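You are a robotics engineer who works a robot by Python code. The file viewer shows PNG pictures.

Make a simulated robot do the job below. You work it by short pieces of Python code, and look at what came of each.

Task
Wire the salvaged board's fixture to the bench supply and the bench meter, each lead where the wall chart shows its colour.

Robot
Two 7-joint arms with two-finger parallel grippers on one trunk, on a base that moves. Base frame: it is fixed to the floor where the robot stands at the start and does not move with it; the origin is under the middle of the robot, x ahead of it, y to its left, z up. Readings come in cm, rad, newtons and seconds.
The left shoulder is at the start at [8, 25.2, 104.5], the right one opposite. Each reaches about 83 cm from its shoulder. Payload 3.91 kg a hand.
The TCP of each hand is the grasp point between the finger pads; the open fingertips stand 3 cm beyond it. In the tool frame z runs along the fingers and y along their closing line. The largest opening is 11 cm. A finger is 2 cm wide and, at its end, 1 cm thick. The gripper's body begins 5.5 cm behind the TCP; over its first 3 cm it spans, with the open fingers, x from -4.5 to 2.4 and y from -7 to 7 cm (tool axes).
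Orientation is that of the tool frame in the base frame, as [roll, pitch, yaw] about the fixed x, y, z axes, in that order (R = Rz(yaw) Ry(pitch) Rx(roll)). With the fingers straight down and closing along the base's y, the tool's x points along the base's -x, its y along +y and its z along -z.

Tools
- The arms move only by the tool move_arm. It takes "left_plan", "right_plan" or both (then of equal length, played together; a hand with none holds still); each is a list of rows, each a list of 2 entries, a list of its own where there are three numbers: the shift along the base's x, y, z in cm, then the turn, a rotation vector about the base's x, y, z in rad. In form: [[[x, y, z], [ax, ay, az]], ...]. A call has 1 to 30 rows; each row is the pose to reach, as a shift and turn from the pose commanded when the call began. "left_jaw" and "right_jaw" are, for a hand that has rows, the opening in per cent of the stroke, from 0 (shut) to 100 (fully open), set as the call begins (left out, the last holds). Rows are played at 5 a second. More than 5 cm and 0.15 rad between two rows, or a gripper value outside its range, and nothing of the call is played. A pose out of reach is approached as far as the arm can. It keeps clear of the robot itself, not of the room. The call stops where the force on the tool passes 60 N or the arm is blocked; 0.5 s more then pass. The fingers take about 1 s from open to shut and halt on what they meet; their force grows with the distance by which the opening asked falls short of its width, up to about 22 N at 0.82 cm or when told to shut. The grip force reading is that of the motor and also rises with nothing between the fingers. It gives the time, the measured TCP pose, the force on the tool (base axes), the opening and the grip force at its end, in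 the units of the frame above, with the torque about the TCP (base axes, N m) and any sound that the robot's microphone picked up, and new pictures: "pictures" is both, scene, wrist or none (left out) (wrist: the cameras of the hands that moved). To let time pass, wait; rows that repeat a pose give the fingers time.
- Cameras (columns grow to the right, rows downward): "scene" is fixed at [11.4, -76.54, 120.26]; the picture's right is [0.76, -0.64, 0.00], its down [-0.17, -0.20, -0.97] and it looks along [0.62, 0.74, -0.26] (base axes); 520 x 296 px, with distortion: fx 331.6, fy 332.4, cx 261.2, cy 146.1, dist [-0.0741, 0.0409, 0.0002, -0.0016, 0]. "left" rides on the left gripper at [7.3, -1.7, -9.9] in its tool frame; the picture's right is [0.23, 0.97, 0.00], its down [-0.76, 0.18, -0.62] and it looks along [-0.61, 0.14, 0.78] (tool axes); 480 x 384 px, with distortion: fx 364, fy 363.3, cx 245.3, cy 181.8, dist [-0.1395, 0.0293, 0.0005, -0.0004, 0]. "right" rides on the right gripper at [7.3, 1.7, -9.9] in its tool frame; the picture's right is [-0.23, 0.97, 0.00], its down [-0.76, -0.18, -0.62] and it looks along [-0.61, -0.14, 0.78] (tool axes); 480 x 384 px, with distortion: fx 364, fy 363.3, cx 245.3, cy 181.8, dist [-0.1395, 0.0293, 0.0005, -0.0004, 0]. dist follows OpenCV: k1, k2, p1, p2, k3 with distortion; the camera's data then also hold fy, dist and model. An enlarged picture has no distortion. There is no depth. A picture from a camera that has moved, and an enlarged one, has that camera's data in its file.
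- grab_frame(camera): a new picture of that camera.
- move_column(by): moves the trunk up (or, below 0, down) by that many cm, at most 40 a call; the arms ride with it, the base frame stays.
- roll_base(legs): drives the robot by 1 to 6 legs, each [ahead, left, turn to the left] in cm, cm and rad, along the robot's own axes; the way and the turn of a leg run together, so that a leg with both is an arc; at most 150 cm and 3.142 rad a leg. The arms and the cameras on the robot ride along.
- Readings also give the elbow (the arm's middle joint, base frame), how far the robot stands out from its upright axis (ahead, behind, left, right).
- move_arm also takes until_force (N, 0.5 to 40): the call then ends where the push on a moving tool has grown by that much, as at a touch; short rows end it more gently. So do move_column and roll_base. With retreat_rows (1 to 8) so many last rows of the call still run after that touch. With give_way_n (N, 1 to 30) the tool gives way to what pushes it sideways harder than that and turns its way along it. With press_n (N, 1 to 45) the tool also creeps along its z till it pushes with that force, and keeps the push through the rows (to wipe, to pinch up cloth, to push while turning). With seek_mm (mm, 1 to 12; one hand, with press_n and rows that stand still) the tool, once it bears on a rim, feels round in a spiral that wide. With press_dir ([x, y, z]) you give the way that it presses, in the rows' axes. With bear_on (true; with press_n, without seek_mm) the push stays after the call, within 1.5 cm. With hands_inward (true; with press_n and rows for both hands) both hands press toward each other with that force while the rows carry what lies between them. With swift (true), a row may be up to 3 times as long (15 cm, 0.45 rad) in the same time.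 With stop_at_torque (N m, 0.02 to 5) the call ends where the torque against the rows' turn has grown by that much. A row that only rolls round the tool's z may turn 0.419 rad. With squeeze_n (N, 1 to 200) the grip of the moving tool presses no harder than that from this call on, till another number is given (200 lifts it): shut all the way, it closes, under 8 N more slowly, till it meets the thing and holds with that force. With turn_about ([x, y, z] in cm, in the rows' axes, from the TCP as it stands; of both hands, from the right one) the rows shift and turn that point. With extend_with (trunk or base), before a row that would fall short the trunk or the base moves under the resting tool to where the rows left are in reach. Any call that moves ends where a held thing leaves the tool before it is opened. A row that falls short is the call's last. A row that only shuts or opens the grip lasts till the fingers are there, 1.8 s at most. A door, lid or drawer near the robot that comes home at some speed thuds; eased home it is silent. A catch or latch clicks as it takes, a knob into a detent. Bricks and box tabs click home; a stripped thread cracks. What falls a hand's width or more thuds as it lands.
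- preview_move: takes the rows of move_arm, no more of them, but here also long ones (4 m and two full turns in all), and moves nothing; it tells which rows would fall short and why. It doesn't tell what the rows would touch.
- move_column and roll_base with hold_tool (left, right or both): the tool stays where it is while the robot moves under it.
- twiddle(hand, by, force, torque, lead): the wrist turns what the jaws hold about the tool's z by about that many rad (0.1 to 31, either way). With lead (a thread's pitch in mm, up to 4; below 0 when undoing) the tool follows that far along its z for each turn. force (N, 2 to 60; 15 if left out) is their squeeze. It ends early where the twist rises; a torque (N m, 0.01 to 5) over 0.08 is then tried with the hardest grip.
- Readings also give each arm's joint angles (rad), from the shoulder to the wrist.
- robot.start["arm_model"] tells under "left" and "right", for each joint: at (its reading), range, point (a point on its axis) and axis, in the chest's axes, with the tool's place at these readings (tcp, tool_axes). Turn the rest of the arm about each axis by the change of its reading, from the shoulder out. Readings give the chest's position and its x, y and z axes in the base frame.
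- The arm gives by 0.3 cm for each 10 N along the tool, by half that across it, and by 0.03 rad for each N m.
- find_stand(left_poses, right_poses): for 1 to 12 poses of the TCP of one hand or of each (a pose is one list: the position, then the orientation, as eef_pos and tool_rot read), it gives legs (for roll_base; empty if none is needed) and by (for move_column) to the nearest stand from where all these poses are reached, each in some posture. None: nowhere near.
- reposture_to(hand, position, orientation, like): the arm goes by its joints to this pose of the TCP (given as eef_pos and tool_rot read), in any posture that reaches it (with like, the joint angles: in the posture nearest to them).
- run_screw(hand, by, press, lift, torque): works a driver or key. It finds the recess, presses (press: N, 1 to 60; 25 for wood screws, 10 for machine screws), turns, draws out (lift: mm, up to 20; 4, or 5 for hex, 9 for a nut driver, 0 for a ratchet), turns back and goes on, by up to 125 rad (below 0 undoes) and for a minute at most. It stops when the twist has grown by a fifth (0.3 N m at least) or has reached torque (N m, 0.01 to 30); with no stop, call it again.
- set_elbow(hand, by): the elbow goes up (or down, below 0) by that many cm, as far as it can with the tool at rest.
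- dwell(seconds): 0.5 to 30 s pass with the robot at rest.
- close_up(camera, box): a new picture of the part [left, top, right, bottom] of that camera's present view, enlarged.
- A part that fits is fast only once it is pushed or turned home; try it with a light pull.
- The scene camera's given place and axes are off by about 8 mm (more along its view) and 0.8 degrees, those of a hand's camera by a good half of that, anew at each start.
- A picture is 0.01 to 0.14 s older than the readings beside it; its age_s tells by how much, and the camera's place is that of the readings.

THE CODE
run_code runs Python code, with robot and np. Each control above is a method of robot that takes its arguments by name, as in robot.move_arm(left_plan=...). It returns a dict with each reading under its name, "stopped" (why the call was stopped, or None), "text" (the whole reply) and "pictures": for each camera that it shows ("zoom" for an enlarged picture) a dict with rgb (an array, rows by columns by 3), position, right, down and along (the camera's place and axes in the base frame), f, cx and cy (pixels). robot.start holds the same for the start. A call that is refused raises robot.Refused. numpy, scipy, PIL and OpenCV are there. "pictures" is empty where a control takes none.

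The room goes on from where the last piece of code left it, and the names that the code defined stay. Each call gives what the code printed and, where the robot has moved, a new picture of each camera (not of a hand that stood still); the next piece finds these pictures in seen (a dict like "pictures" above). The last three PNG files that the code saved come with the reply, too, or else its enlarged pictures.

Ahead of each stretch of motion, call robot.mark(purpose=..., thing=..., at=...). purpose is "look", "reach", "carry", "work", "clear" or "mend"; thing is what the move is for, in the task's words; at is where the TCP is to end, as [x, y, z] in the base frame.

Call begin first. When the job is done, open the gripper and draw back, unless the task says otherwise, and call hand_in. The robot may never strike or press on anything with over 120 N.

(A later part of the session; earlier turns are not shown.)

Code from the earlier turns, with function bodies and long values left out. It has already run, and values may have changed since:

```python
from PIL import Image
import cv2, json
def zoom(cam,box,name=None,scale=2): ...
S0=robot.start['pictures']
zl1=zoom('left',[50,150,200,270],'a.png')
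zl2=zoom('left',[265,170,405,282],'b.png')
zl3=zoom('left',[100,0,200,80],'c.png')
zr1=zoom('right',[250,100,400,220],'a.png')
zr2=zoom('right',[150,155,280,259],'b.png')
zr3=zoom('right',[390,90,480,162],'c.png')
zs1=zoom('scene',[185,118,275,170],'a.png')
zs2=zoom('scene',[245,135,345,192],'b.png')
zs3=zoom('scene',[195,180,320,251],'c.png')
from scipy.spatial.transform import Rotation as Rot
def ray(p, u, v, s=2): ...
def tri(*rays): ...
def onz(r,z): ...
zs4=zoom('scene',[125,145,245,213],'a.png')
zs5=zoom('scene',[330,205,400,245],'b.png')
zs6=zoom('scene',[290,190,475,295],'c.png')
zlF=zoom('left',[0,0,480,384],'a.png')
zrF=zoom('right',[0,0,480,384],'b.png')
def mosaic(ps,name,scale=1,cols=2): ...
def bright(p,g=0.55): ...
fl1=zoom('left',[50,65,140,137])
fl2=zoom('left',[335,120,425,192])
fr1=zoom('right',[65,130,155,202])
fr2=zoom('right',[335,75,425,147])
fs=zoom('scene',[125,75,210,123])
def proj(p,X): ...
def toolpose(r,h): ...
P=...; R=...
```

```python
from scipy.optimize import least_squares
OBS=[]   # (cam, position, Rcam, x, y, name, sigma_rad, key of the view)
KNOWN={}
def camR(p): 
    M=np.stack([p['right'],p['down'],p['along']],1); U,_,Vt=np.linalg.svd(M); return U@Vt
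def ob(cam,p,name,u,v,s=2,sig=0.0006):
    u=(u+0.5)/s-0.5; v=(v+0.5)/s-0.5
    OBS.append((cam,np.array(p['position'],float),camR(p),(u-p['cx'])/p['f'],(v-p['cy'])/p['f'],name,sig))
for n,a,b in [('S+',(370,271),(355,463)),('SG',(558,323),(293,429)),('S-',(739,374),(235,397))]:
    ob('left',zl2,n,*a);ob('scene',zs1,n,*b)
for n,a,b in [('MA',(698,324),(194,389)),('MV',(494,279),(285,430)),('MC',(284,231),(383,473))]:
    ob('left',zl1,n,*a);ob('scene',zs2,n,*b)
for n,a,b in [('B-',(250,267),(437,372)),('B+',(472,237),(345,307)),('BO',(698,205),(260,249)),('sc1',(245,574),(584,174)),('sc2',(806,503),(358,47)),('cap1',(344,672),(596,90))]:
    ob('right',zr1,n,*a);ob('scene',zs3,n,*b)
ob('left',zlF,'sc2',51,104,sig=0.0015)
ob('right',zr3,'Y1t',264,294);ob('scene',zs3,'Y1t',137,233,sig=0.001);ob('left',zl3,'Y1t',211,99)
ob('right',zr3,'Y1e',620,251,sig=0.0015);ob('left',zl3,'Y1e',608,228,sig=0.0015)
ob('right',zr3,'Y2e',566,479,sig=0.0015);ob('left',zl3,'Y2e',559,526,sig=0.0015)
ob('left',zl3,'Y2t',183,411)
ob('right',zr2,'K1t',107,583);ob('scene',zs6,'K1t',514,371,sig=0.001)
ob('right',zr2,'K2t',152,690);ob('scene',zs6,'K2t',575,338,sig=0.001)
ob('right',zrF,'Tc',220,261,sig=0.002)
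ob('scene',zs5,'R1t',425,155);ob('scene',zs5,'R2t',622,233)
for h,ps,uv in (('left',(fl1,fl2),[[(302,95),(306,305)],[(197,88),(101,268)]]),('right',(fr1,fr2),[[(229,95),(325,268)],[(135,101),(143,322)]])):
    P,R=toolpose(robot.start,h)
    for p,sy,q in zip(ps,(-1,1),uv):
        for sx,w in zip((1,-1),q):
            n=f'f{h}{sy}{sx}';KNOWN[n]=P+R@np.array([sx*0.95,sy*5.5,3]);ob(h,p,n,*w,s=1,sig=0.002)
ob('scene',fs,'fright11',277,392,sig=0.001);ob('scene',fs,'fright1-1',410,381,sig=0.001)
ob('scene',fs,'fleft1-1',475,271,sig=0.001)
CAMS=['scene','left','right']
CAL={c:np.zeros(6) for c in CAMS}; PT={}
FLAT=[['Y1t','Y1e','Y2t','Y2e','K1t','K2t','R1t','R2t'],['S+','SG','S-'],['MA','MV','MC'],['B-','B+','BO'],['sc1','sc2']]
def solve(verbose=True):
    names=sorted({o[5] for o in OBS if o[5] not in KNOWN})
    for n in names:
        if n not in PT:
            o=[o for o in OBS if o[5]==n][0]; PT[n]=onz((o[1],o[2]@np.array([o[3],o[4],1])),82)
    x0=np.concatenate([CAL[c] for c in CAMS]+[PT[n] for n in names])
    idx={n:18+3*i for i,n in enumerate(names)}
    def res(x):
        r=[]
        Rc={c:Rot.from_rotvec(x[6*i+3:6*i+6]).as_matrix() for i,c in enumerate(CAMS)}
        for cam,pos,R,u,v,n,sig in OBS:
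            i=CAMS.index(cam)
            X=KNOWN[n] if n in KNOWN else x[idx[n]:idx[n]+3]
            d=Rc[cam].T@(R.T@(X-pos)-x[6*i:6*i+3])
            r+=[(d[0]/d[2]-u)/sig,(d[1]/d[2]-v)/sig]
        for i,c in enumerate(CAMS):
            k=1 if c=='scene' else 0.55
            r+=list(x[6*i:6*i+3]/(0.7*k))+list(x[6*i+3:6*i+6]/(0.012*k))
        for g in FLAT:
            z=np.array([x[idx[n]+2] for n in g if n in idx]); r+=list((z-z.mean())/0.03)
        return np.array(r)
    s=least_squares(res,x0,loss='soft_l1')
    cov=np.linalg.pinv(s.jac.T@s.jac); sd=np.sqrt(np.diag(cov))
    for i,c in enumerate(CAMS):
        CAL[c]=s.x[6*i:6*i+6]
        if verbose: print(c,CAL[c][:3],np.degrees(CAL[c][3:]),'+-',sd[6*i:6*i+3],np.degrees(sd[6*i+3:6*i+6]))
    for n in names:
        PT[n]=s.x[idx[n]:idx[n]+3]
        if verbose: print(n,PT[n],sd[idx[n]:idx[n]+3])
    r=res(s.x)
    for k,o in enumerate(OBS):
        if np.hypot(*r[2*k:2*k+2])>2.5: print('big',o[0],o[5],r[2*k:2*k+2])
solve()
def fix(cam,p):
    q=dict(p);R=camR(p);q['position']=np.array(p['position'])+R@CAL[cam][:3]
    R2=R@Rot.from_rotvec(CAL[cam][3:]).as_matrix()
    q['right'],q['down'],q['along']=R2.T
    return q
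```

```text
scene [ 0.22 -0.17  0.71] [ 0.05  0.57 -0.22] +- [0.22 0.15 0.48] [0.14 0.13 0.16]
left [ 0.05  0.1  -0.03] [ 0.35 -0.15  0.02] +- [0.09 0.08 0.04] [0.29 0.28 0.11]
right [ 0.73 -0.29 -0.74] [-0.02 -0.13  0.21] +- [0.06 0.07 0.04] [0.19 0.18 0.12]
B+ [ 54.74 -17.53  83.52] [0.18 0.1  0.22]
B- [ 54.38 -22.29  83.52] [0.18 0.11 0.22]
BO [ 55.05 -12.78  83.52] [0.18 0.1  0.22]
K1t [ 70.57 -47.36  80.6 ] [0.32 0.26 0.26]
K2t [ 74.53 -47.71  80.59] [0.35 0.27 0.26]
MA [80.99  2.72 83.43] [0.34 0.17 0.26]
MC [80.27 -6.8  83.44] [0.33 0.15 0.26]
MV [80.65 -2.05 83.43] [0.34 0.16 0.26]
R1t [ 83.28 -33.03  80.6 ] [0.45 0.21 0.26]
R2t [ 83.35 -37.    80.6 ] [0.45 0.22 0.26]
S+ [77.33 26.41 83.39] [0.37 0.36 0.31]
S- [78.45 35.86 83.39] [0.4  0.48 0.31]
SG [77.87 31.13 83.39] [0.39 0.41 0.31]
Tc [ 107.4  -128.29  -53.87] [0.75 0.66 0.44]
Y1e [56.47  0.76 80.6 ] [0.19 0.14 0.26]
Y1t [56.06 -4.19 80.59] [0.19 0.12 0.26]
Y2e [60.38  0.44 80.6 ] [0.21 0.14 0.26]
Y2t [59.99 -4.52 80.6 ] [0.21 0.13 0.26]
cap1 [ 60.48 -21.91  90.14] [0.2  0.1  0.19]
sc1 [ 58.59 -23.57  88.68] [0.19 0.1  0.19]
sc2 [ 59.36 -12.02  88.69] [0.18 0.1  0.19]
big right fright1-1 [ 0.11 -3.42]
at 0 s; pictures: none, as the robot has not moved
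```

```python
OBS[:]=[o for o in OBS if o[5]!='Tc']
ZT=79.9
def P(cam,p,u,v,z,s=2): return onz(ray(fix(cam,p),u,v,s),z)
print('table corners',P('right',zrF,220,261,ZT),P('scene',zs4,105,171,ZT),P('scene',zs6,937,228,ZT))
print('board br',tri(ray(fix('right',zr1),62,224),ray(fix('scene',zs3),528,541)))
bt=tri(ray(fix('right',zr1),76,415),ray(fix('scene',zs3),530,280));print('board tr',bt)
zb=bt[0][2]
print('board top',[P('scene',zs3,*q,zb) for q in [(197,76),(530,280),(985,133)]],P('scene',zs2,251,422,zb))
print('meter bl',P('left',zl1,918,283,ZT),P('scene',zs2,111,446,ZT),'back r',P('scene',zs2,891,510,ZT))
print('supply br',P('left',zl2,226,145,ZT),P('scene',zs1,400,581,ZT),'bl',P('scene',zs1,205,463,ZT))
def height(cam,p,u,v,xy):
    o,d=ray(fix(cam,p),u,v); t=((np.array(xy[:2])-o[:2])@d[:2])/(d[:2]@d[:2]); return o+t*d
zm=height('scene',zs2,110,90,P('left',zl1,918,283,ZT))[2]; zsu=height('scene',zs1,390,150,P('left',zl2,226,145,ZT))[2]
print('meter top',[P('scene',zs2,*q,zm) for q in [(110,90),(505,236),(911,143),(492,24)]])
print('supply top',[P('scene',zs1,*q,zsu) for q in [(191,68),(390,150),(830,92),(600,22)]])
yel=[P('left',zlF,*q,ZT+.2) for q in [(337,63),(355,82),(385,103),(420,116),(470,126),(530,135),(580,145),(620,162),(641,187),(636,215),(610,232),(570,233),(520,222),(460,203),(400,177),(355,151),(327,125)]]
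L=lambda a:np.linalg.norm(np.diff(np.array(a),axis=0),axis=1).sum()
red=[P('right',zr2,*q,ZT+.3) for q in [(612,730),(622,680),(600,610),(560,540),(500,440),(440,330),(405,240),(396,170),(415,120),(480,96),(550,115),(610,165),(655,240),(680,340),(700,440),(735,550),(768,650),(763,708)]]
blk=[P('right',zr2,*q,ZT+.3) for q in [(303,565),(380,595),(500,583),(740,550),(890,515)]]+[P('left',zlF,*q,ZT+.2) for q in [(222,276),(300,294),(360,317),(375,345),(355,365),(320,367),(260,351),(192,326)]]+[P('right',zr2,*q,ZT+.3) for q in [(905,595),(750,620),(600,657),(420,692),(340,670)]]
print('len',L(yel),L(red),L(blk));print(np.array(blk)[:,:2].T);print(np.array(red)[:,:2].T);print(np.array(yel)[:,:2].T)
# plug dimensions
f=fix('left',zl3)
print([P('left',zl3,*q,80.6) for q in [(209,99),(328,87),(311,184),(553,160),(533,255),(613,208),(601,250),(260,103),(253,128)]])
def ortho(cam,p,z=ZT+.3,sc=8):
    q=fix(cam,p)
    ys=np.arange(55,-60,-1/sc);xs=np.arange(105,40,-1/sc)
    Y,X=np.meshgrid(ys,xs);D=np.stack([X,Y,0*X+z],-1)-q['position']
    a=D@q['along'];u=q['cx']+q['f']*(D@q['right'])/a;v=q['cy']+q['f']*(D@q['down'])/a
    u[a<=0]=-1
    return cv2.remap(p['rgb'],u.astype('f'),v.astype('f'),cv2.INTER_LINEAR)
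zsF=zoom('scene',[125,100,470,296])
mosaic([ortho('scene',zsF),np.maximum(ortho('left',zlF),ortho('right',zrF))],'a.png',1,1)
```

```text
table corners [ 47.8 -49.   79.9] [55.15 48.98 79.9 ] [ 96.45 -53.35  79.9 ]
board br (array([ 54.31, -26.34,  80.22]), [0.04, 0.04])
board tr (array([ 54.32, -26.3 ,  87.84]), [0.01, 0.01])
board top [array([55.42, -8.97, 87.84]), array([ 54.33, -26.29,  87.84]), array([ 70.89, -27.6 ,  87.84])] [72.13 -9.84 87.84]
meter bl [81.59  7.68 79.9 ] [81.62  7.66 79.9 ] back r [ 97.21 -12.94  79.9 ]
supply br [77.24 23.44 79.9 ] [77.32 23.87 79.9 ] bl [79.28 39.58 79.9 ]
meter top [array([81.58,  7.69, 92.32]), array([ 79.62, -12.15,  92.32]), array([ 96.67, -13.21,  92.32]), array([98.17,  6.37, 92.32])]
supply top [array([79.29, 39.44, 94.59]), array([77.15, 23.5 , 94.59]), array([94.19, 21.89, 94.59]), array([96.05, 37.72, 94.59])]
len 47.18898001204035 43.71125393459575 100.90306799609444
[[ 71.47  72.92  73.19  73.42  73.08  73.62  73.91  75.01  77.49  79.94  80.81  80.23  78.9   75.92  75.92  76.38  76.6   75.33]
 [-42.69 -41.18 -38.17 -32.16 -28.38  -6.68  -0.88   3.82   5.29   3.91   1.09  -3.82  -9.12 -28.55 -32.48 -36.47 -41.29 -43.01]]
[[ 79.17  77.35  74.7   72.08  68.52  64.89  62.18  60.26  59.07  58.78  59.6   61.2   63.45  66.44  69.6   73.4   77.1   79.23]
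 [-36.88 -36.14 -36.02 -36.33 -36.82 -37.18 -37.16 -36.77 -35.96 -34.44 -33.14 -32.24 -31.8  -31.96 -32.25 -32.28 -32.28 -32.88]]
[[56.59 57.44 58.28 58.58 58.48 58.17 58.06 58.55 59.89 61.92 63.58 64.31 64.28 63.83 62.9  61.8  60.5 ]
 [ 0.53  1.71  3.68  5.97  9.21 13.14 16.51 19.46 21.46 21.87 20.53 17.76 14.05  9.62  5.29  2.14  0.21]]
[array([56.07, -4.2 , 80.6 ]), array([55.6 , -2.77, 80.6 ]), array([56.78, -2.95, 80.6 ]), array([55.82,  0.  , 80.6 ]), array([57.  , -0.17, 80.6 ]), array([56.21,  0.78, 80.6 ]), array([56.75,  0.67, 80.6 ]), array([55.98, -3.59, 80.6 ]), array([56.29, -3.67, 80.6 ])]
at 0 s; pictures: a.png
```

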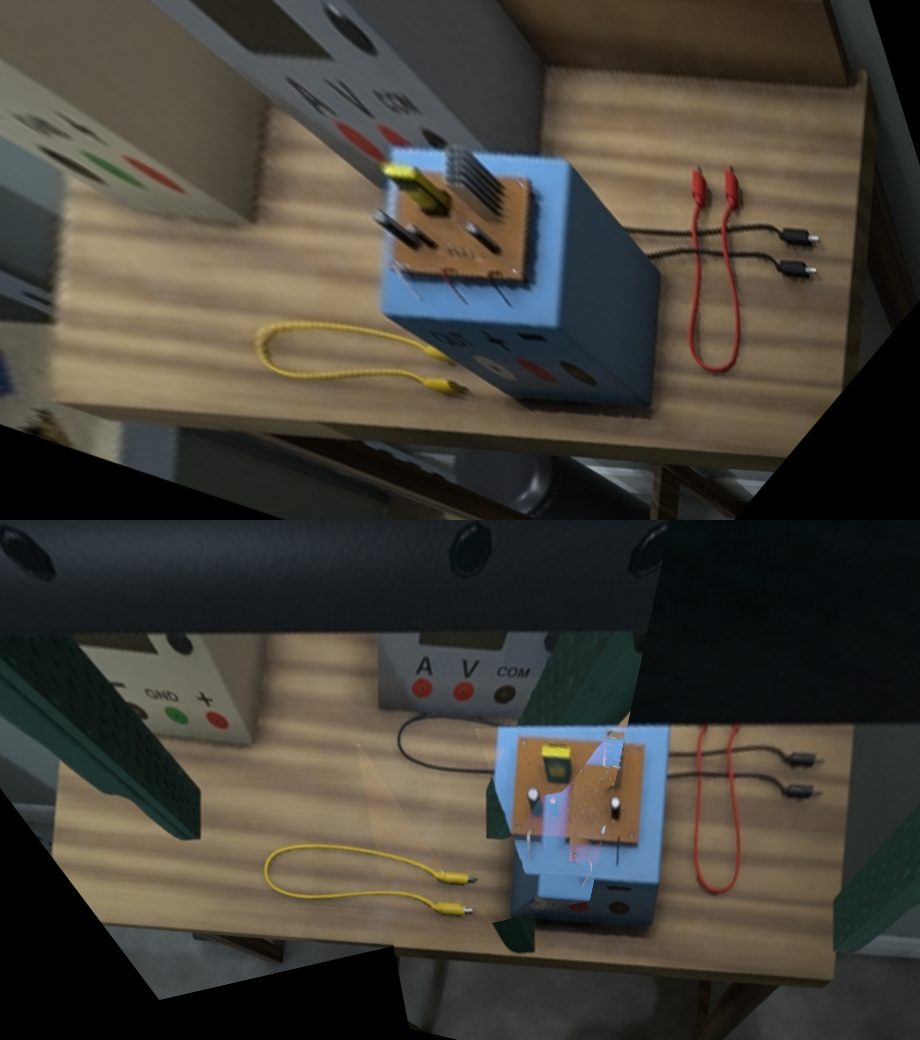

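```python
R0=np.diag([-1.,1,-1])
def Rtool(yaw,tilt): return (Rot.from_euler('z',yaw,degrees=True)*Rot.from_euler('y',-tilt,degrees=True)).as_matrix()@R0
def dirv(yaw): return np.array([np.cos(np.radians(yaw)),np.sin(np.radians(yaw)),0])
UP=np.array([0,0,1.])
def tip_tool(tilt,f=3.55,h=0.48):
    R=Rtool(0,tilt); return np.array([1,0,3.])+R.T@np.array([f,0,h])
def pose_for(tip,yaw,tilt,**k):
    R=Rtool(yaw,tilt); return np.array(tip)-R@tip_tool(tilt,**k),R
def p6(P,R): return [float(x) for x in list(P)+list(Rot.from_matrix(R).as_euler('xyz'))]
T={'R2':pose_for(PT['R2t'],-1,30),'MA':pose_for(PT['MA']+1.4*dirv(-4.3),-4.3,30),
'K1':pose_for(PT['K1t'],-100,15),'B-':pose_for(PT['B-']-1*dirv(-4),-4,15),
'R1':pose_for(PT['R1t'],-1,30),'S+':pose_for(PT['S+']+1.4*dirv(-7),-7,30),
'K2':pose_for(PT['K2t'],-100,30),'S-':pose_for(PT['S-']+1.4*dirv(-7),-7,30),
'Y2':pose_for(PT['Y2t'],-94.5,30),'MC':pose_for(PT['MC']+1.4*dirv(-4.3),-4.3,30),
'Y1':pose_for(PT['Y1t'],-94.5,15),'B+':pose_for(PT['B+']-1*dirv(-4),-4,15)}
print(robot.find_stand(right_poses=[p6(*v) for v in T.values()]))
print(robot.find_stand(right_poses=[p6(*T[k]) for k in ['R2','MA','K1','B-','R1','K2']]))
AM=robot.start['arm_model']
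def fk(h,q):
    m=AM[h];R=np.eye(3);t=np.zeros(3);pts=[];ax=[]
    for i in range(7):
        p=np.array(m['point'][i]);a=np.array(m['axis'][i]);a=a/np.linalg.norm(a)
        pts.append(R@p+t);ax.append(R@a)
        Ri=cv2.Rodrigues(a*(q[i]-m['at'][i]))[0]
        t=t+R@(p-Ri@p);R=R@Ri
    return R@np.array(m['tcp'])+t,R@np.array(m['tool_axes']).T,np.array(pts),np.array(ax)
Cp=np.array(robot.start['chest position']);CR=np.array(robot.start['chest axes']).T
for h in ('left','right'):
    p,R,pts,ax=fk(h,robot.start[h+'_joint angles']);print(Cp+CR@p,(CR@R).round(2).tolist());print((Cp+pts@CR.T).T)
print('shelf foot',onz(ray(S0['scene'],165,283,1),0),onz(ray(S0['scene'],15,295,1),0),'bin',onz(ray(S0['scene'],190,288,1),0))
print('leg foot',P('right',zrF,397,60,0),P('left',zlF,680,22,0))
zoom('scene',[0,140,280,296],'a.png');
```

```text
{'stopped': None, 'text': 'legs: [[15.0, 15.0, 0.0], [0.0, 0.0, 0.524]]\nby: -20.0', 'legs': [[15.0, 15.0, 0.0], [0.0, 0.0, 0.524]], 'by': -20.0, 'pictures': {}}
{'stopped': None, 'text': 'legs: [[22.5, 15.0, 0.0]]\nby: -20.0', 'legs': [[22.5, 15.0, 0.0]], 'by': -20.0, 'pictures': {}}
[ 51.88   8.9  112.71] [[-1.0, -0.0, 0.0], [-0.0, 1.0, -0.0], [-0.0, -0.0, -1.0]]
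[[  8.07   8.07  16.85  37.84  43.98  51.86  51.87]
 [ 18.16  25.16  28.23  32.62  26.08   8.91   8.91]
 [104.55 104.55 108.21 117.78 122.8  131.71 126.21]]
[ 35.59 -24.69 114.97] [[-1.0, 0.0, 0.0], [-0.0, 1.0, -0.0], [-0.0, -0.0, -1.0]]
[[  8.07   8.07   9.37  14.66  22.21  35.6   35.6 ]
 [-18.24 -25.24 -32.2  -46.85 -40.63 -24.68 -24.68]
 [104.55 104.55 111.59 129.18 132.34 133.97 128.47]]
shelf foot [71.22 77.63  0.  ] [  4.86 118.76   0.  ] bin [79.99 65.04  0.  ]
leg foot [ 53.33 -45.69   0.  ] [59.84 43.55  0.  ]
at 0 s; pictures: scene, a.png
```

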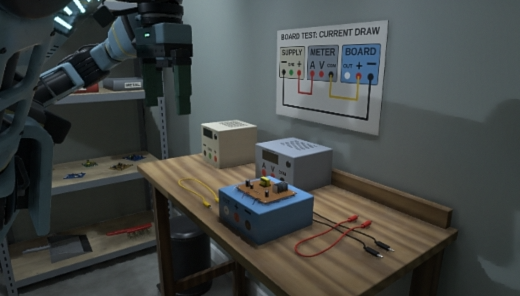

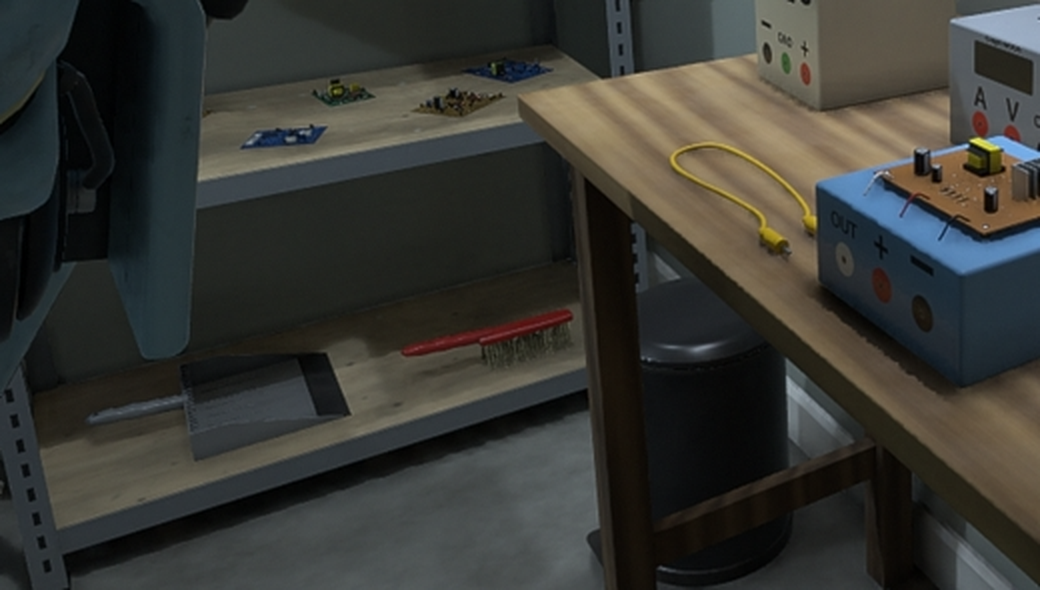

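```python
import time
RNG=np.array(AM['right']['range'])
def chest_at(bx,by,bh):
    b0=robot.start['robot x, y, heading']
    Rz=Rot.from_euler('z',bh).as_matrix()
    return np.array([bx,by,0])+Rz@(Cp-np.array([b0[0],b0[1],0])),Rz@CR
def ik(h,Pt,Rt,ch,q0,it=60,w=0.05):
    cp,cr=ch;pt=cr.T@(Pt-cp);rt=cr.T@Rt;q=np.array(q0,float)
    mid=RNG.mean(1);half=(RNG[:,1]-RNG[:,0])/2
    for k in range(it):
        p,R,pts,ax=fk(h,q)
        e=np.r_[(pt-p)/30,cv2.Rodrigues(rt@R.T)[0].ravel()]
        J=np.r_[np.cross(ax,p-pts).T/30,ax.T]
        Ji=J.T@np.linalg.inv(J@J.T+1e-3*np.eye(6))
        dq=Ji@e
        if k<it-8: dq+=(np.eye(7)-Ji@J)@(-w*4*((q-mid)/half)**5)
        m=np.abs(dq).max()
        if m>0.4:dq*=0.4/m
        q=np.clip(q+dq,RNG[:,0],RNG[:,1])
    p,R,pts,ax=fk(h,q)
    err=np.linalg.norm(pt-p)+30*np.linalg.norm(cv2.Rodrigues(rt@R.T)[0])
    return q,err,np.minimum(q-RNG[:,0],RNG[:,1]-q).min(),cp+cr@pts[3],np.linalg.norm(pts[5]-pts[1])
t=time.time()
for b in [(18,20,0),(20,20,0),(16,18,0.25),(15,15,0.5),(12,18,0.5)]:
    ch=chest_at(*b);q=robot.start['right_joint angles'];print(b)
    for k,v in T.items():
        q,err,mg,el,d=ik('right',*v,ch,q)
        print('  ',k,q,'err %.1f mg %.2f d %.0f'%(err,mg,d),el)
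print(time.time()-t)
```

```text
(18, 20, 0)
   R2 [-0.57  1.94  0.81  1.35 -1.39  0.74 -3.  ] err 1.2 mg 0.00 d 54 [ 40.1  -35.37 108.44]
   MA [-0.66  2.54  1.08  1.86 -1.94  1.09 -1.68] err 0.0 mg 0.02 d 43 [ 54.34 -21.69 112.69]
   K1 [-0.43  2.12  0.47  1.15 -1.31  1.19 -1.43] err 0.0 mg 0.44 d 57 [ 43.73 -32.7  112.16]
   B- [-0.47  1.21  1.16  2.51 -1.78  1.56 -2.45] err 1.4 mg 0.00 d 26 [ 19.06 -37.19  98.9 ]
   R1 [-0.45  1.99  0.65  1.47 -1.45  0.68 -2.86] err 0.0 mg 0.14 d 51 [ 40.7  -34.8  110.32]
   S+ [-0.95  2.57  1.46  1.77 -2.06  1.59 -1.3 ] err 40.5 mg 0.00 d 45 [ 56.02 -20.73 105.52]
   K2 [-0.6   2.28  0.56  1.05 -1.5   1.24 -1.27] err 0.0 mg 0.28 d 58 [ 48.62 -29.3  111.01]
   S- [-0.95  2.57  1.47  1.7  -2.03  1.66 -1.17] err 59.2 mg 0.00 d 47 [ 56.02 -20.72 105.32]
   Y2 [-0.74  2.57  1.13  2.08 -1.52  1.72  0.01] err 3.3 mg 0.00 d 38 [ 55.27 -20.95 110.66]
   MC [-0.5   2.34  0.87  1.92 -1.91  0.94 -1.82] err 0.0 mg 0.22 d 42 [ 49.36 -27.37 114.45]
   Y1 [-0.56  2.48  1.    2.3  -1.5   1.39  0.03] err 0.0 mg 0.09 d 32 [ 52.43 -23.66 114.52]
   B+ [-0.36  1.34  1.    2.51 -1.8   1.56 -2.23] err 6.9 mg 0.00 d 26 [ 23.2  -38.06 100.12]
(20, 20, 0)
   R2 [-0.44  1.89  0.68  1.44 -1.42  0.72 -3.  ] err 0.2 mg 0.00 d 52 [ 40.26 -36.06 109.02]
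   MA [-0.64  2.52  1.07  1.94 -1.96  1.11 -1.62] err 0.0 mg 0.04 d 41 [ 55.83 -22.33 113.08]
   K1 [-0.34  2.07  0.42  1.25 -1.36  1.2  -1.39] err 0.0 mg 0.50 d 55 [ 43.65 -33.79 112.56]
   B- [-0.52  1.13  1.22  2.51 -1.77  1.57 -2.48] err 4.5 mg 0.00 d 26 [ 18.64 -36.45  98.45]
   R1 [-0.35  1.94  0.56  1.56 -1.5   0.68 -2.82] err 0.0 mg 0.18 d 50 [ 40.89 -35.53 110.66]
   S+ [-0.94  2.57  1.46  1.83 -2.05  1.61 -1.25] err 39.8 mg 0.00 d 44 [ 58.02 -20.73 105.57]
   K2 [-0.52  2.23  0.5   1.17 -1.54  1.23 -1.22] err 0.0 mg 0.34 d 57 [ 48.85 -30.54 112.  ]
   S- [-0.95  2.57  1.47  1.75 -2.03  1.68 -1.11] err 58.6 mg 0.00 d 46 [ 58.02 -20.72 105.37]
   Y2 [-0.73  2.57  1.12  2.15 -1.51  1.71  0.07] err 2.9 mg 0.00 d 36 [ 57.22 -20.96 110.9 ]
   MC [-0.47  2.31  0.85  2.   -1.94  0.96 -1.77] err 0.0 mg 0.25 d 40 [ 50.46 -28.12 114.77]
   Y1 [-0.56  2.47  1.    2.37 -1.51  1.39  0.09] err 0.0 mg 0.10 d 30 [ 54.27 -23.83 114.64]
   B+ [-0.44  1.26  1.1   2.51 -1.8   1.58 -2.25] err 10.5 mg 0.00 d 26 [ 22.57 -37.57  99.31]
(16, 18, 0.25)
   R2 [-0.17  1.45  0.71  1.49 -1.72  1.   -3.  ] err 0.5 mg 0.00 d 51 [ 38.85 -36.41 101.4 ]
   MA [-0.44  2.29  0.8   2.02 -1.96  1.06 -1.56] err 0.0 mg 0.28 d 39 [ 56.77 -21.86 115.14]
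   K1 [ 0.02  1.56  0.48  1.31 -1.82  1.53 -1.4 ] err 0.0 mg 0.47 d 54 [ 41.42 -35.78 104.06]
   B- [-0.68  0.8   1.43  2.51 -1.76  1.58 -2.56] err 5.9 mg 0.00 d 26 [ 17.66 -34.35  97.78]
   R1 [-0.26  1.46  0.77  1.61 -1.78  0.99 -2.86] err 0.0 mg 0.14 d 49 [ 39.04 -36.41 101.99]
   S+ [-0.9   2.57  1.39  1.75 -2.02  1.54 -1.29] err 21.2 mg 0.00 d 46 [ 62.84 -12.1  106.82]
   K2 [-0.2   1.92  0.25  1.24 -1.66  1.29 -1.2 ] err 0.0 mg 0.64 d 56 [ 48.36 -31.65 111.13]
   S- [-0.95  2.57  1.45  1.59 -2.03  1.61 -1.26] err 40.7 mg 0.00 d 49 [ 62.91 -12.06 105.52]
   Y2 [-0.49  2.44  0.82  2.23 -1.44  1.54  0.1 ] err 0.0 mg 0.12 d 34 [ 59.16 -17.3  115.53]
   MC [-0.18  2.09  0.5   2.08 -1.97  0.95 -1.74] err 0.0 mg 0.43 d 38 [ 51.04 -28.13 115.53]
   Y1 [-0.35  2.26  0.72  2.44 -1.51  1.33  0.13] err 0.0 mg 0.07 d 28 [ 55.4  -23.05 116.35]
   B+ [-0.65  0.91  1.37  2.51 -1.79  1.61 -2.34] err 12.7 mg 0.00 d 26 [ 21.01 -35.59  97.92]
(15, 15, 0.5)
   R2 [-0.64  1.09  1.28  1.59 -1.77  1.08 -3.  ] err 1.5 mg 0.00 d 49 [ 38.82 -35.68  99.32]
   MA [-0.15  1.99  0.5   2.18 -2.03  1.15 -1.5 ] err 0.0 mg 0.33 d 35 [ 59.2  -23.4  113.95]
   K1 [-0.62  1.17  1.32  1.43 -1.98  1.67 -1.45] err 0.0 mg 0.34 d 52 [ 41.42 -35.34 100.11]
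   B- [-0.78  0.36  1.57  2.51 -1.71  1.54 -2.71] err 8.7 mg 0.00 d 26 [ 15.73 -29.88  98.22]
   R1 [-0.59  1.08  1.24  1.72 -1.86  1.11 -2.92] err 0.0 mg 0.09 d 46 [ 38.88 -35.53  98.53]
   S+ [-0.72  2.57  1.17  1.84 -1.91  1.44 -1.17] err 3.3 mg 0.00 d 44 [ 67.22  -3.09 111.28]
   K2 [-0.56  1.31  1.14  1.4  -2.18  1.67 -1.32] err 0.0 mg 0.33 d 53 [ 46.06 -34.1  100.97]
   S- [-0.89  2.57  1.37  1.56 -1.98  1.56 -1.25] err 21.4 mg 0.00 d 50 [ 67.83  -2.59 106.82]
   Y2 [-0.26  2.25  0.51  2.38 -1.44  1.46  0.2 ] err 0.0 mg 0.14 d 30 [ 62.38 -16.1  117.44]
   MC [ 0.56  1.93 -0.28  2.23 -2.03  0.98 -1.69] err 0.0 mg 0.29 d 34 [ 52.27 -29.08 115.43]
   Y1 [ 0.02  2.08  0.3   2.51 -1.55  1.29  0.23] err 4.8 mg 0.00 d 26 [ 58.33 -22.57 117.35]
   B+ [ 1.5   2.57 -1.47  2.51 -1.78  0.77 -2.3 ] err 14.0 mg 0.00 d 26 [ 26.25 -30.97 120.81]
(12, 18, 0.5)
   R2 [-0.62  1.19  1.25  1.38 -1.69  1.05 -3.  ] err 5.4 mg 0.00 d 53 [ 39.14 -32.18 100.12]
   MA [-0.13  1.91  0.49  2.09 -2.01  1.13 -1.66] err 0.0 mg 0.43 d 37 [ 55.12 -22.29 112.25]
   K1 [-0.54  1.28  1.24  1.18 -1.99  1.62 -1.57] err 0.0 mg 0.39 d 56 [ 42.16 -31.38 100.66]
   B- [-0.77  0.47  1.56  2.51 -1.72  1.54 -2.74] err 0.0 mg 0.00 d 26 [ 15.78 -28.76  98.19]
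   R1 [-0.57  1.17  1.22  1.52 -1.78  1.07 -3.  ] err 1.0 mg 0.00 d 51 [ 38.74 -32.16  99.38]
   S+ [-0.64  2.55  1.04  1.83 -1.89  1.33 -1.23] err 0.0 mg 0.01 d 44 [ 63.74  -1.   113.22]
   K2 [-0.42  1.42  0.97  1.14 -2.15  1.58 -1.43] err 0.0 mg 0.43 d 57 [ 46.44 -29.71 101.8 ]
   S- [-0.86  2.57  1.32  1.54 -1.96  1.49 -1.32] err 15.5 mg 0.00 d 50 [ 64.76   0.35 107.61]
   Y2 [-0.14  2.2   0.35  2.31 -1.48  1.45  0.06] err 0.0 mg 0.20 d 31 [ 57.83 -15.49 118.03]
   MC [ 0.56  1.98 -0.34  2.1  -1.95  0.85 -1.81] err 0.0 mg 0.41 d 37 [ 49.06 -25.6  116.81]
   Y1 [ 0.22  2.05  0.05  2.51 -1.56  1.27  0.04] err 0.0 mg 0.00 d 26 [ 52.88 -21.89 117.9 ]
   B+ [ 1.47  2.57 -1.44  2.51 -1.68  0.74 -2.41] err 6.4 mg 0.00 d 26 [ 23.71 -27.71 121.47]
0.5769975185394287
at 0 s; pictures: none, as the robot has not moved
```

```python
rng=np.random.default_rng(0)
def allik(h,P_,R_,ch,n=30):
    out=[]
    for i in range(n):
        q0=rng.uniform(RNG[:,0],RNG[:,1]);s=ik(h,P_,R_,ch,q0,it=70)
        if s[1]<0.2 and all(np.abs(s[0]-o[0]).max()>0.7 for o in out): out.append(s)
    return sorted(out,key=lambda s:-s[2])
ch=chest_at(16,20,0.15)
for k,v in T.items():
    print(k)
    for q,err,mg,el,d in allik('right',*v,ch)[:4]: print('     ',q,'mg %.2f d %.0f'%(mg,d),el)
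```

```text
R2
      [-0.18  1.76  0.44  1.37  1.75 -0.75  0.06] mg 0.81 d 53 [ 40.04 -34.58 108.06]
      [2.19 0.18 1.77 1.37 2.02 1.31 1.65] mg 0.58 d 53 [ 61.32  -7.57 105.24]
      [ 2.08  0.17  1.64  1.37 -1.   -1.41 -1.44] mg 0.57 d 53 [ 61.28  -7.16 102.13]
      [-0.11  2.26 -0.31  1.37 -0.07  0.36  2.43] mg 0.31 d 53 [ 47.11 -27.27 118.5 ]
MA
      [ 2.14  0.89 -1.61  1.94 -2.11  1.38 -1.81] mg 0.58 d 41 [ 54.72 -23.82 104.05]
      [ 1.58  0.77 -0.9   1.94  0.78 -1.71  1.08] mg 0.30 d 41 [ 53.69 -21.34  92.39]
      [-0.56  2.35  0.95  1.94  1.19 -1.08  1.49] mg 0.21 d 41 [ 54.8  -21.65 113.43]
      [-0.52  2.37  0.9   1.94 -1.94  1.04 -1.64] mg 0.19 d 41 [ 54.77 -21.18 114.42]
K1
      [-0.2   1.94  0.27  1.18  1.77 -1.22  1.7 ] mg 0.63 d 57 [ 43.57 -32.37 111.5 ]
      [ 2.    0.27  1.48  1.18 -1.5  -1.4   0.47] mg 0.61 d 57 [ 60.52 -10.6  100.17]
      [-0.15  2.05  0.05  1.18 -1.19  1.1  -1.48] mg 0.52 d 57 [ 44.98 -30.84 113.98]
      [ 1.94  1.39 -1.4   1.18 -1.85  1.55 -1.46] mg 0.46 d 57 [ 41.6  -34.11 103.2 ]
B-
R1
      [ 1.73  1.47 -1.25  1.5   1.42 -0.96  0.23] mg 1.01 d 51 [ 38.99 -35.12 102.9 ]
      [ 0.94  1.3  -0.23  1.5   1.22 -1.18  0.17] mg 0.83 d 51 [ 38.91 -34.2   96.72]
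      [-0.21  1.74  0.5   1.5   1.59 -0.78  0.25] mg 0.82 d 51 [ 39.87 -34.68 107.74]
      [2.25 0.07 1.82 1.5  1.99 1.26 1.61] mg 0.48 d 51 [ 61.48  -3.92 106.98]
S+
      [ 2.28  0.2  -1.79  1.62 -1.98  1.45 -1.39] mg 0.56 d 49 [ 61.36  -2.22 108.05]
      [ 2.16  0.21 -1.65  1.62  1.06 -1.56  1.7 ] mg 0.45 d 49 [ 61.56  -2.67 104.75]
      [ 1.25 -0.4  -0.4   1.62  2.69  1.96 -2.58] mg 0.00 d 49 [46.68 13.35 82.46]
      [ 1.53 -0.01 -0.85  1.62  0.25 -2.01  1.12] mg 0.00 d 49 [55.66  3.07 86.78]
K2
      [ 1.8   0.23  1.2   1.09 -1.38 -1.38  0.69] mg 0.63 d 58 [59.52 -9.25 94.56]
      [ 2.19  0.2   1.81  1.09  1.06  0.97 -2.38] mg 0.60 d 58 [ 61.23  -8.24 105.24]
      [-0.49  2.06  0.52  1.09  1.54 -1.28  1.86] mg 0.51 d 58 [ 48.31 -29.57 110.32]
      [ 2.04  1.23 -1.57  1.09 -2.07  1.57 -1.36] mg 0.44 d 58 [ 46.33 -31.54 103.  ]
S-
      [ 2.25 -0.1  -1.78  1.22 -1.93  1.42 -1.49] mg 0.30 d 56 [ 59.56   7.58 107.1 ]
      [ 1.88 -0.12 -1.25  1.22  0.65 -1.74  1.42] mg 0.26 d 56 [58.47  8.06 96.63]
Y2
      [ 2.36  0.75 -1.98  2.16 -1.57  1.79  0.04] mg 0.22 d 36 [ 56.89 -20.03 108.95]
      [-0.55  2.5   0.89  2.16 -1.47  1.57  0.03] mg 0.06 d 36 [ 56.76 -17.44 114.82]
MC
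      [ 1.96  1.14 -1.4   1.99 -2.11  1.35 -2.03] mg 0.53 d 40 [ 48.59 -29.85 101.89]
      [ 1.74  1.11 -1.13  1.99  0.98 -1.44  1.05] mg 0.53 d 40 [ 48.46 -29.47  98.84]
      [-0.28  2.22  0.57  1.99 -1.91  0.87 -1.78] mg 0.35 d 40 [ 49.56 -26.18 116.64]
      [ 1.21 -0.11  0.34  1.99 -0.27 -2.01 -0.26] mg 0.00 d 40 [49.32  2.3  79.36]
Y1
      [-0.42  2.32  0.81  2.37 -1.51  1.34  0.04] mg 0.14 d 30 [ 52.81 -23.02 115.94]
      [ 2.2   0.99 -1.73  2.37 -1.63  1.73  0.04] mg 0.14 d 30 [ 52.58 -26.35 105.02]
B+
at 0 s; pictures: none, as the robot has not moved
```

```python
T['K1']=pose_for(PT['K1t'],-100,0,f=3.8);T['B-']=pose_for(PT['B-']-1*dirv(-4),-4,0,f=3.8)
T['Y1']=pose_for(PT['Y1t'],-94.5,0,f=3.8);T['B+']=pose_for(PT['B+']-1*dirv(-4),-4,0,f=3.8)
def emu(b,Pw,Rw):
    Rz=Rot.from_euler('z',-b[2]).as_matrix()
    return Rz@(Pw-np.array([b[0],b[1],0]))+np.array([-0.42,-0.14,0]),Rz@Rw
def rel(P0,Rr0,P1,R1): return [[float(x) for x in P1-P0],[float(x) for x in Rot.from_matrix(R1@Rr0.T).as_rotvec()]]
Ps,Rs=toolpose(robot.start,'right')
for b in [(16,20,0.15),(14,10,0.1),(14,5,0.2)]:
    rows=[rel(Ps,Rs,*emu(b,*T[k])) for k in ['R2','MA','K1','B-','R1','S+']]
    print(b,robot.preview_move(right_plan=rows)['text'])
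```

```text
(16, 20, 0.15) right hand would fall short: row 1, 6 (row 1: joint 7 at its end (1 is at the shoulder); short by 2.0 cm and 0.017 rad; another posture of the arm reaches the last pose; with extend_with the robot looks for a place from which the rows are in reach)
(14, 10, 0.1) right hand would fall short: row 2, 6 (row 2: joint 2 at its end (1 is at the shoulder); short by 2.8 cm and 0.0 rad; another posture of the arm reaches the last pose; with extend_with the robot looks for a place from which the rows are in reach)
(14, 5, 0.2) right hand would fall short: row 2, 4 (row 2: joint 2 at its end (1 is at the shoulder); short by 1.9 cm and 0.0 rad; another posture of the arm reaches the last pose; with extend_with the robot looks for a place from which the rows are in reach)
at 0 s; pictures: scene
```

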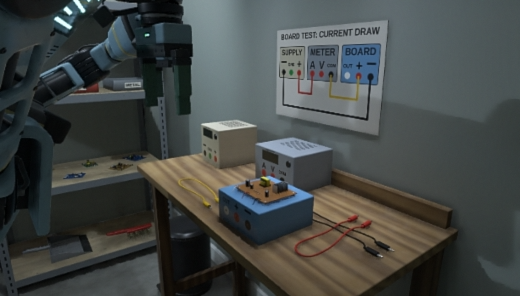

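```python
seeds={'R2':[1.9,1.4,-1.4,1.5,-1.7,0.95,-2.9],'MA':[2.14,.89,-1.61,1.94,-2.11,1.38,-1.81],'K1':[1.94,1.39,-1.4,1.18,-1.85,1.55,-1.46],'B-':[2,1.7,-1.5,2.4,-1.7,1.6,-2.4],
'R1':[1.9,1.4,-1.4,1.5,-1.7,0.95,-2.9],'S+':[2.28,.2,-1.79,1.62,-1.98,1.45,-1.39],'K2':[2.04,1.23,-1.57,1.09,-2.07,1.57,-1.36],'S-':[2.25,-.1,-1.78,1.22,-1.93,1.42,-1.49],
'Y2':[2.36,.75,-1.98,2.16,-1.57,1.79,.04],'MC':[1.96,1.14,-1.4,1.99,-2.11,1.35,-2.03],'Y1':[2.2,.99,-1.73,2.37,-1.63,1.73,.04],'B+':[2,1.6,-1.5,2.4,-1.7,1.6,-2.2]}
res=[]
for bh in (0.1,0.2,0.3,0.4):
  for bx in (10,12,14,16,18):
    for by in (10,13,16,19,22):
        ch=chest_at(bx,by,bh);o={k:ik('right',*T[k],ch,seeds[k],it=25) for k in ('R2','B-','B+','S-','K2','Y1')}
        res.append((min(v[2]-v[1]*0.05 for v in o.values()),bx,by,bh,{k:(round(v[2],2),round(v[4])) for k,v in o.items()}))
for r in sorted(res,key=lambda r:-r[0])[:8]: print(round(r[0],2),r[1:4],{k:(float(a),int(b)) for k,(a,b) in r[4].items()})
b=sorted(res,key=lambda r:-r[0])[0][1:4];ch=chest_at(*b)
for k in T:
    q,err,mg,el,d=ik('right',*T[k],ch,seeds[k]);print('  ',k,q,'err %.1f mg %.2f d %.0f'%(err,mg,d),el)
```

```text
0.04 (10, 13, 0.3) {'R2': (0.09, 53), 'B-': (0.1, 29), 'B+': (0.04, 27), 'S-': (0.23, 61), 'K2': (0.4, 58), 'Y1': (0.21, 32)}
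0.04 (14, 16, 0.1) {'R2': (0.06, 53), 'B-': (0.12, 29), 'B+': (0.07, 28), 'S-': (0.04, 61), 'K2': (0.42, 58), 'Y1': (0.23, 32)}
0.04 (12, 13, 0.2) {'R2': (0.14, 52), 'B-': (0.08, 28), 'B+': (0.04, 27), 'S-': (0.05, 63), 'K2': (0.38, 57), 'Y1': (0.23, 32)}
0.03 (12, 16, 0.2) {'R2': (0.03, 54), 'B-': (0.13, 29), 'B+': (0.07, 28), 'S-': (0.2, 60), 'K2': (0.43, 59), 'Y1': (0.21, 32)}
0.02 (10, 10, 0.3) {'R2': (0.21, 51), 'B-': (0.05, 27), 'B+': (0.02, 26), 'S-': (0.05, 64), 'K2': (0.35, 56), 'Y1': (0.24, 32)}
0.01 (12, 16, 0.3) {'R2': (0.01, 53), 'B-': (0.1, 28), 'B+': (0.02, 26), 'S-': (0.38, 58), 'K2': (0.42, 57), 'Y1': (0.12, 29)}
0.01 (14, 16, 0.2) {'R2': (0.06, 52), 'B-': (0.07, 28), 'B+': (0.01, 26), 'S-': (0.22, 59), 'K2': (0.4, 57), 'Y1': (0.14, 30)}
0.0 (16, 16, 0.1) {'R2': (0.1, 52), 'B-': (0.06, 27), 'B+': (0.0, 26), 'S-': (0.07, 60), 'K2': (0.39, 57), 'Y1': (0.16, 30)}
   R2 [ 1.67  1.54 -1.21  1.41 -1.68  0.93 -2.91] err 0.0 mg 0.09 d 53 [ 39.14 -38.98 103.64]
   MA [ 2.14  0.87 -1.62  1.78 -2.1   1.38 -1.79] err 0.0 mg 0.63 d 45 [ 55.12 -24.01 104.22]
   K1 [ 1.8   1.48 -1.25  1.07 -1.59  1.53 -1.51] err 0.0 mg 0.48 d 58 [ 40.9  -38.12 103.4 ]
   B- [ 1.5   1.99 -1.06  2.41 -1.48  1.32 -2.29] err 0.0 mg 0.10 d 29 [ 27.31 -40.89 112.45]
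   R1 [ 1.69  1.52 -1.23  1.52 -1.78  0.95 -2.76] err 0.0 mg 0.24 d 51 [ 39.56 -38.78 103.47]
   S+ [ 2.25  0.19 -1.78  1.35 -1.97  1.42 -1.5 ] err 0.0 mg 0.58 d 54 [ 58.18  -1.81 107.09]
   K2 [ 2.04  1.29 -1.58  1.1  -2.05  1.61 -1.26] err 0.0 mg 0.40 d 58 [ 46.24 -34.67 103.18]
   S- [ 2.19 -0.17 -1.75  0.8  -1.93  1.38 -1.69] err 0.0 mg 0.23 d 61 [ 53.88   9.21 105.26]
   Y2 [ 2.35  0.73 -1.97  1.99 -1.52  1.79  0.03] err 0.0 mg 0.22 d 40 [ 56.6  -20.05 108.75]
   MC [ 2.04  1.13 -1.49  1.88 -2.1   1.35 -1.96] err 0.0 mg 0.63 d 43 [ 50.13 -31.03 102.87]
   Y1 [ 2.04  1.15 -1.53  2.3  -1.65  1.55 -0.04] err 0.0 mg 0.21 d 32 [ 49.64 -31.55 102.83]
   B+ [ 1.52  1.82 -1.    2.47 -1.52  1.43 -2.09] err 0.0 mg 0.04 d 27 [ 31.65 -40.98 109.31]
at 0 s; pictures: none, as the robot has not moved
```

```python
def up(v,dz): return (v[0]+dz*UP,v[1])
seq=[up(T['R2'],15),T['R2'],up(T['R2'],16),pose_for([85,-12,96],-4,30),T['MA'],up(T['K1'],15),T['K1'],up(T['B-'],5),T['B-']]
for b in [(12,14,0.22),(12,12,0.22),(11,11,0.25),(12,10,0.2),(13,13,0.15),(10,10,0.3),(10,13,0.3)]:
    rows=[rel(Ps,Rs,*emu(b,*v)) for v in seq]
    print(b,robot.preview_move(right_plan=rows)['text'][:170])
print(robot.preview_move(left_plan=[[[-20,23,0],[0,0,0]]])['text'])
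print(robot.preview_move(left_plan=[[[-20,23,0],[0,0,0.3]]])['text'])
```

```text
(12, 14, 0.22) every row is in reach
(12, 12, 0.22) every row is in reach
(11, 11, 0.25) every row is in reach
(12, 10, 0.2) every row is in reach
(13, 13, 0.15) every row is in reach
(10, 10, 0.3) every row is in reach
(10, 13, 0.3) every row is in reach
left hand would fall short: row 1 (row 1: joint 1, 6 at its end (1 is at the shoulder); short by 1.6 cm and 0.0 rad; another posture of the arm reaches the last pose; with extend_with the robot looks for a place from which the rows are in reach)
left hand would fall short: row 1 (row 1: joint 1, 6 at its end (1 is at the shoulder); short by 1.6 cm and 0.017 rad; another posture of the arm reaches the last pose; with extend_with the robot looks for a place from which the rows are in reach)
at 0 s; pictures: scene
```

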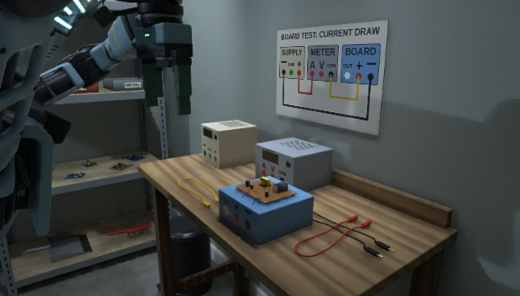

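```python
def leg_to(cur,b):
    th=b[2]-cur[2];d=Rot.from_euler('z',-cur[2]).as_matrix()[:2,:2]@(np.array(b[:2])-np.array(cur[:2]))
    V=np.eye(2) if abs(th)<1e-6 else np.array([[np.sin(th),-(1-np.cos(th))],[1-np.cos(th),np.sin(th)]])/th
    return [float(x) for x in np.linalg.solve(V,d)]+[float(th)]
b=(12,14,0.22);leg=leg_to(robot.start['robot x, y, heading'],b);print(leg)
at=Rot.from_euler('z',0.214).apply(Ps-np.array([-.42,-.14,0]))+np.array([12,14,0])
robot.mark(purpose='reach',thing='red lead',at=[float(x) for x in at])
r=robot.roll_base(legs=[leg]);print(r['text']);last=r
```

```text
[13.961836859106654, 12.673513417608662, 0.214]
time_s: 2.1
left_eef_pos: [61.38, 33.8, 112.56]
left_tool_rot: [3.141, 0.0, -2.927]
left_force: [-0.4, -0.3, 0.0]
left_moment: [0.01, 0.0, -0.01]
left_grip_width: 11.02
left_gripper_force: 0.0
left_joint angles: [2.546, 0.312, -1.314, 1.333, -1.264, 2.011, -2.0]
left_elbow: [42.53, 54.22, 117.69]
right_eef_pos: [52.56, -2.47, 114.99]
right_tool_rot: [-3.141, 0.0, -2.927]
right_force: [0.2, -0.6, 0.4]
right_moment: [-0.02, 0.0, 0.01]
right_grip_width: 11.0
right_gripper_force: 0.1
right_joint angles: [0.398, 2.368, 0.836, 1.976, -0.639, 1.649, -2.269]
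right_elbow: [36.86, -28.73, 129.09]
trunk travel left (down, up): [-30.7, 20.8]
robot x, y, heading: [12.77, 13.76, 0.213]
stands out: [56.7, 31.4, 40.2, 54.7]
chest position: [18.77, 15.39, 105.66]
chest axes: [[0.8168, 0.1778, -0.5489], [-0.213, 0.977, -0.0005], [0.5362, 0.1173, 0.8359]]
at 2 s; pictures: scene, right, left
```

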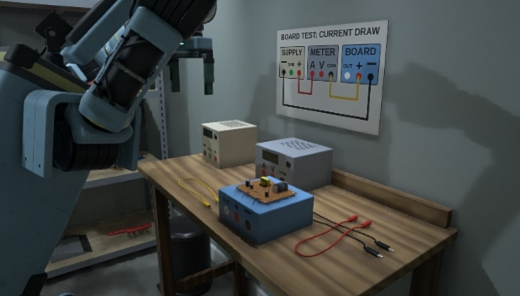

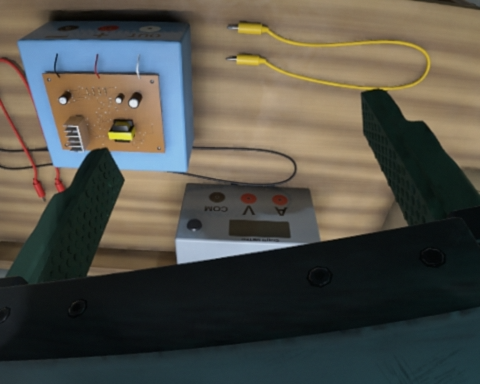

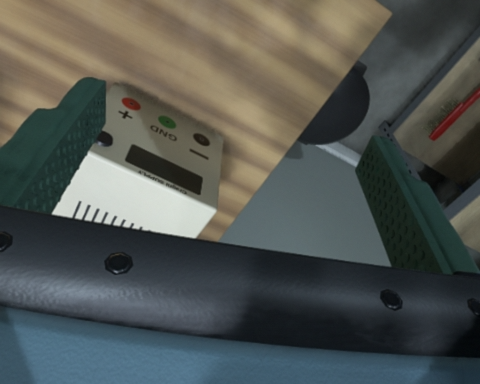

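```python
def pix(cam,X,full=None):
    p=fix(cam,full or seen[cam]);d=np.array(X)-p['position']
    c=np.array([d@p['right'],d@p['down'],d@p['along']])
    K=np.array([[p['f'],0,p['cx']],[0,p['fy'],p['cy']],[0,0,1]])
    return cv2.projectPoints(c[None],np.zeros(3),np.zeros(3),K,np.array(p['dist']))[0].ravel()
def zat(cam,X,w=80,full=None):
    u,v=pix(cam,X,full);W,H=(520,296) if cam=='scene' else (480,384)
    h=w*H/W;l=int(np.clip(u-w/2,0,W-w));t=int(np.clip(v-h/2,0,H-h))
    return zoom(cam,[l,t,l+w,int(round(t+h))])
PATCH=[]
def patches(items,name,half=40,k=3,cols=4):
    # each patch is centred on the predicted point; the cross marks the prediction
    PATCH.clear();ims=[]
    for cam,n in items:
        p=zat(cam,PT[n]);c=proj(fix(cam,p),PT[n])
        M=np.array([[k,0,half*k-k*c[0]],[0,k,half*k-k*c[1]]])
        a=cv2.warpAffine(bright(p,0.7),M,(2*half*k,2*half*k),flags=cv2.INTER_CUBIC);m=half*k
        for d in ((1,0),(-1,0),(0,1),(0,-1)): cv2.line(a,(m+40*d[0],m+40*d[1]),(m+70*d[0],m+70*d[1]),(0,255,255),1)
        a[m,m]=(0,255,255)
        cv2.putText(a,n,(3,14),0,0.5,(255,255,0),1);ims.append(a);PATCH.append((cam,n,p,c,half,k,cols))
    mosaic(ims,name,1,cols)
def addp(i,U,V,sig=0.0006,name=None):
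    cam,n,p,c,half,k,cols=PATCH[i];S=2*half*k
    u=c[0]+(U-(i%cols)*S-half*k)/k;v=c[1]+(V-(i//cols)*S-half*k)/k
    ob(cam,p,name or n,u,v,1,sig)
patches([('right',n) for n in ['MA','MV','MC','Y1t','Y2t','sc1','sc2','cap1','B-','B+','BO','R2t']]+[('left',n) for n in ['S+','SG','S-']],'a.png')
zr4=zoom('right',[0,40,210,208],'b.png')
zr5=zoom('right',[150,120,340,272],'c.png')
```

```text
at 2 s; pictures: a.png, b.png, c.png
```

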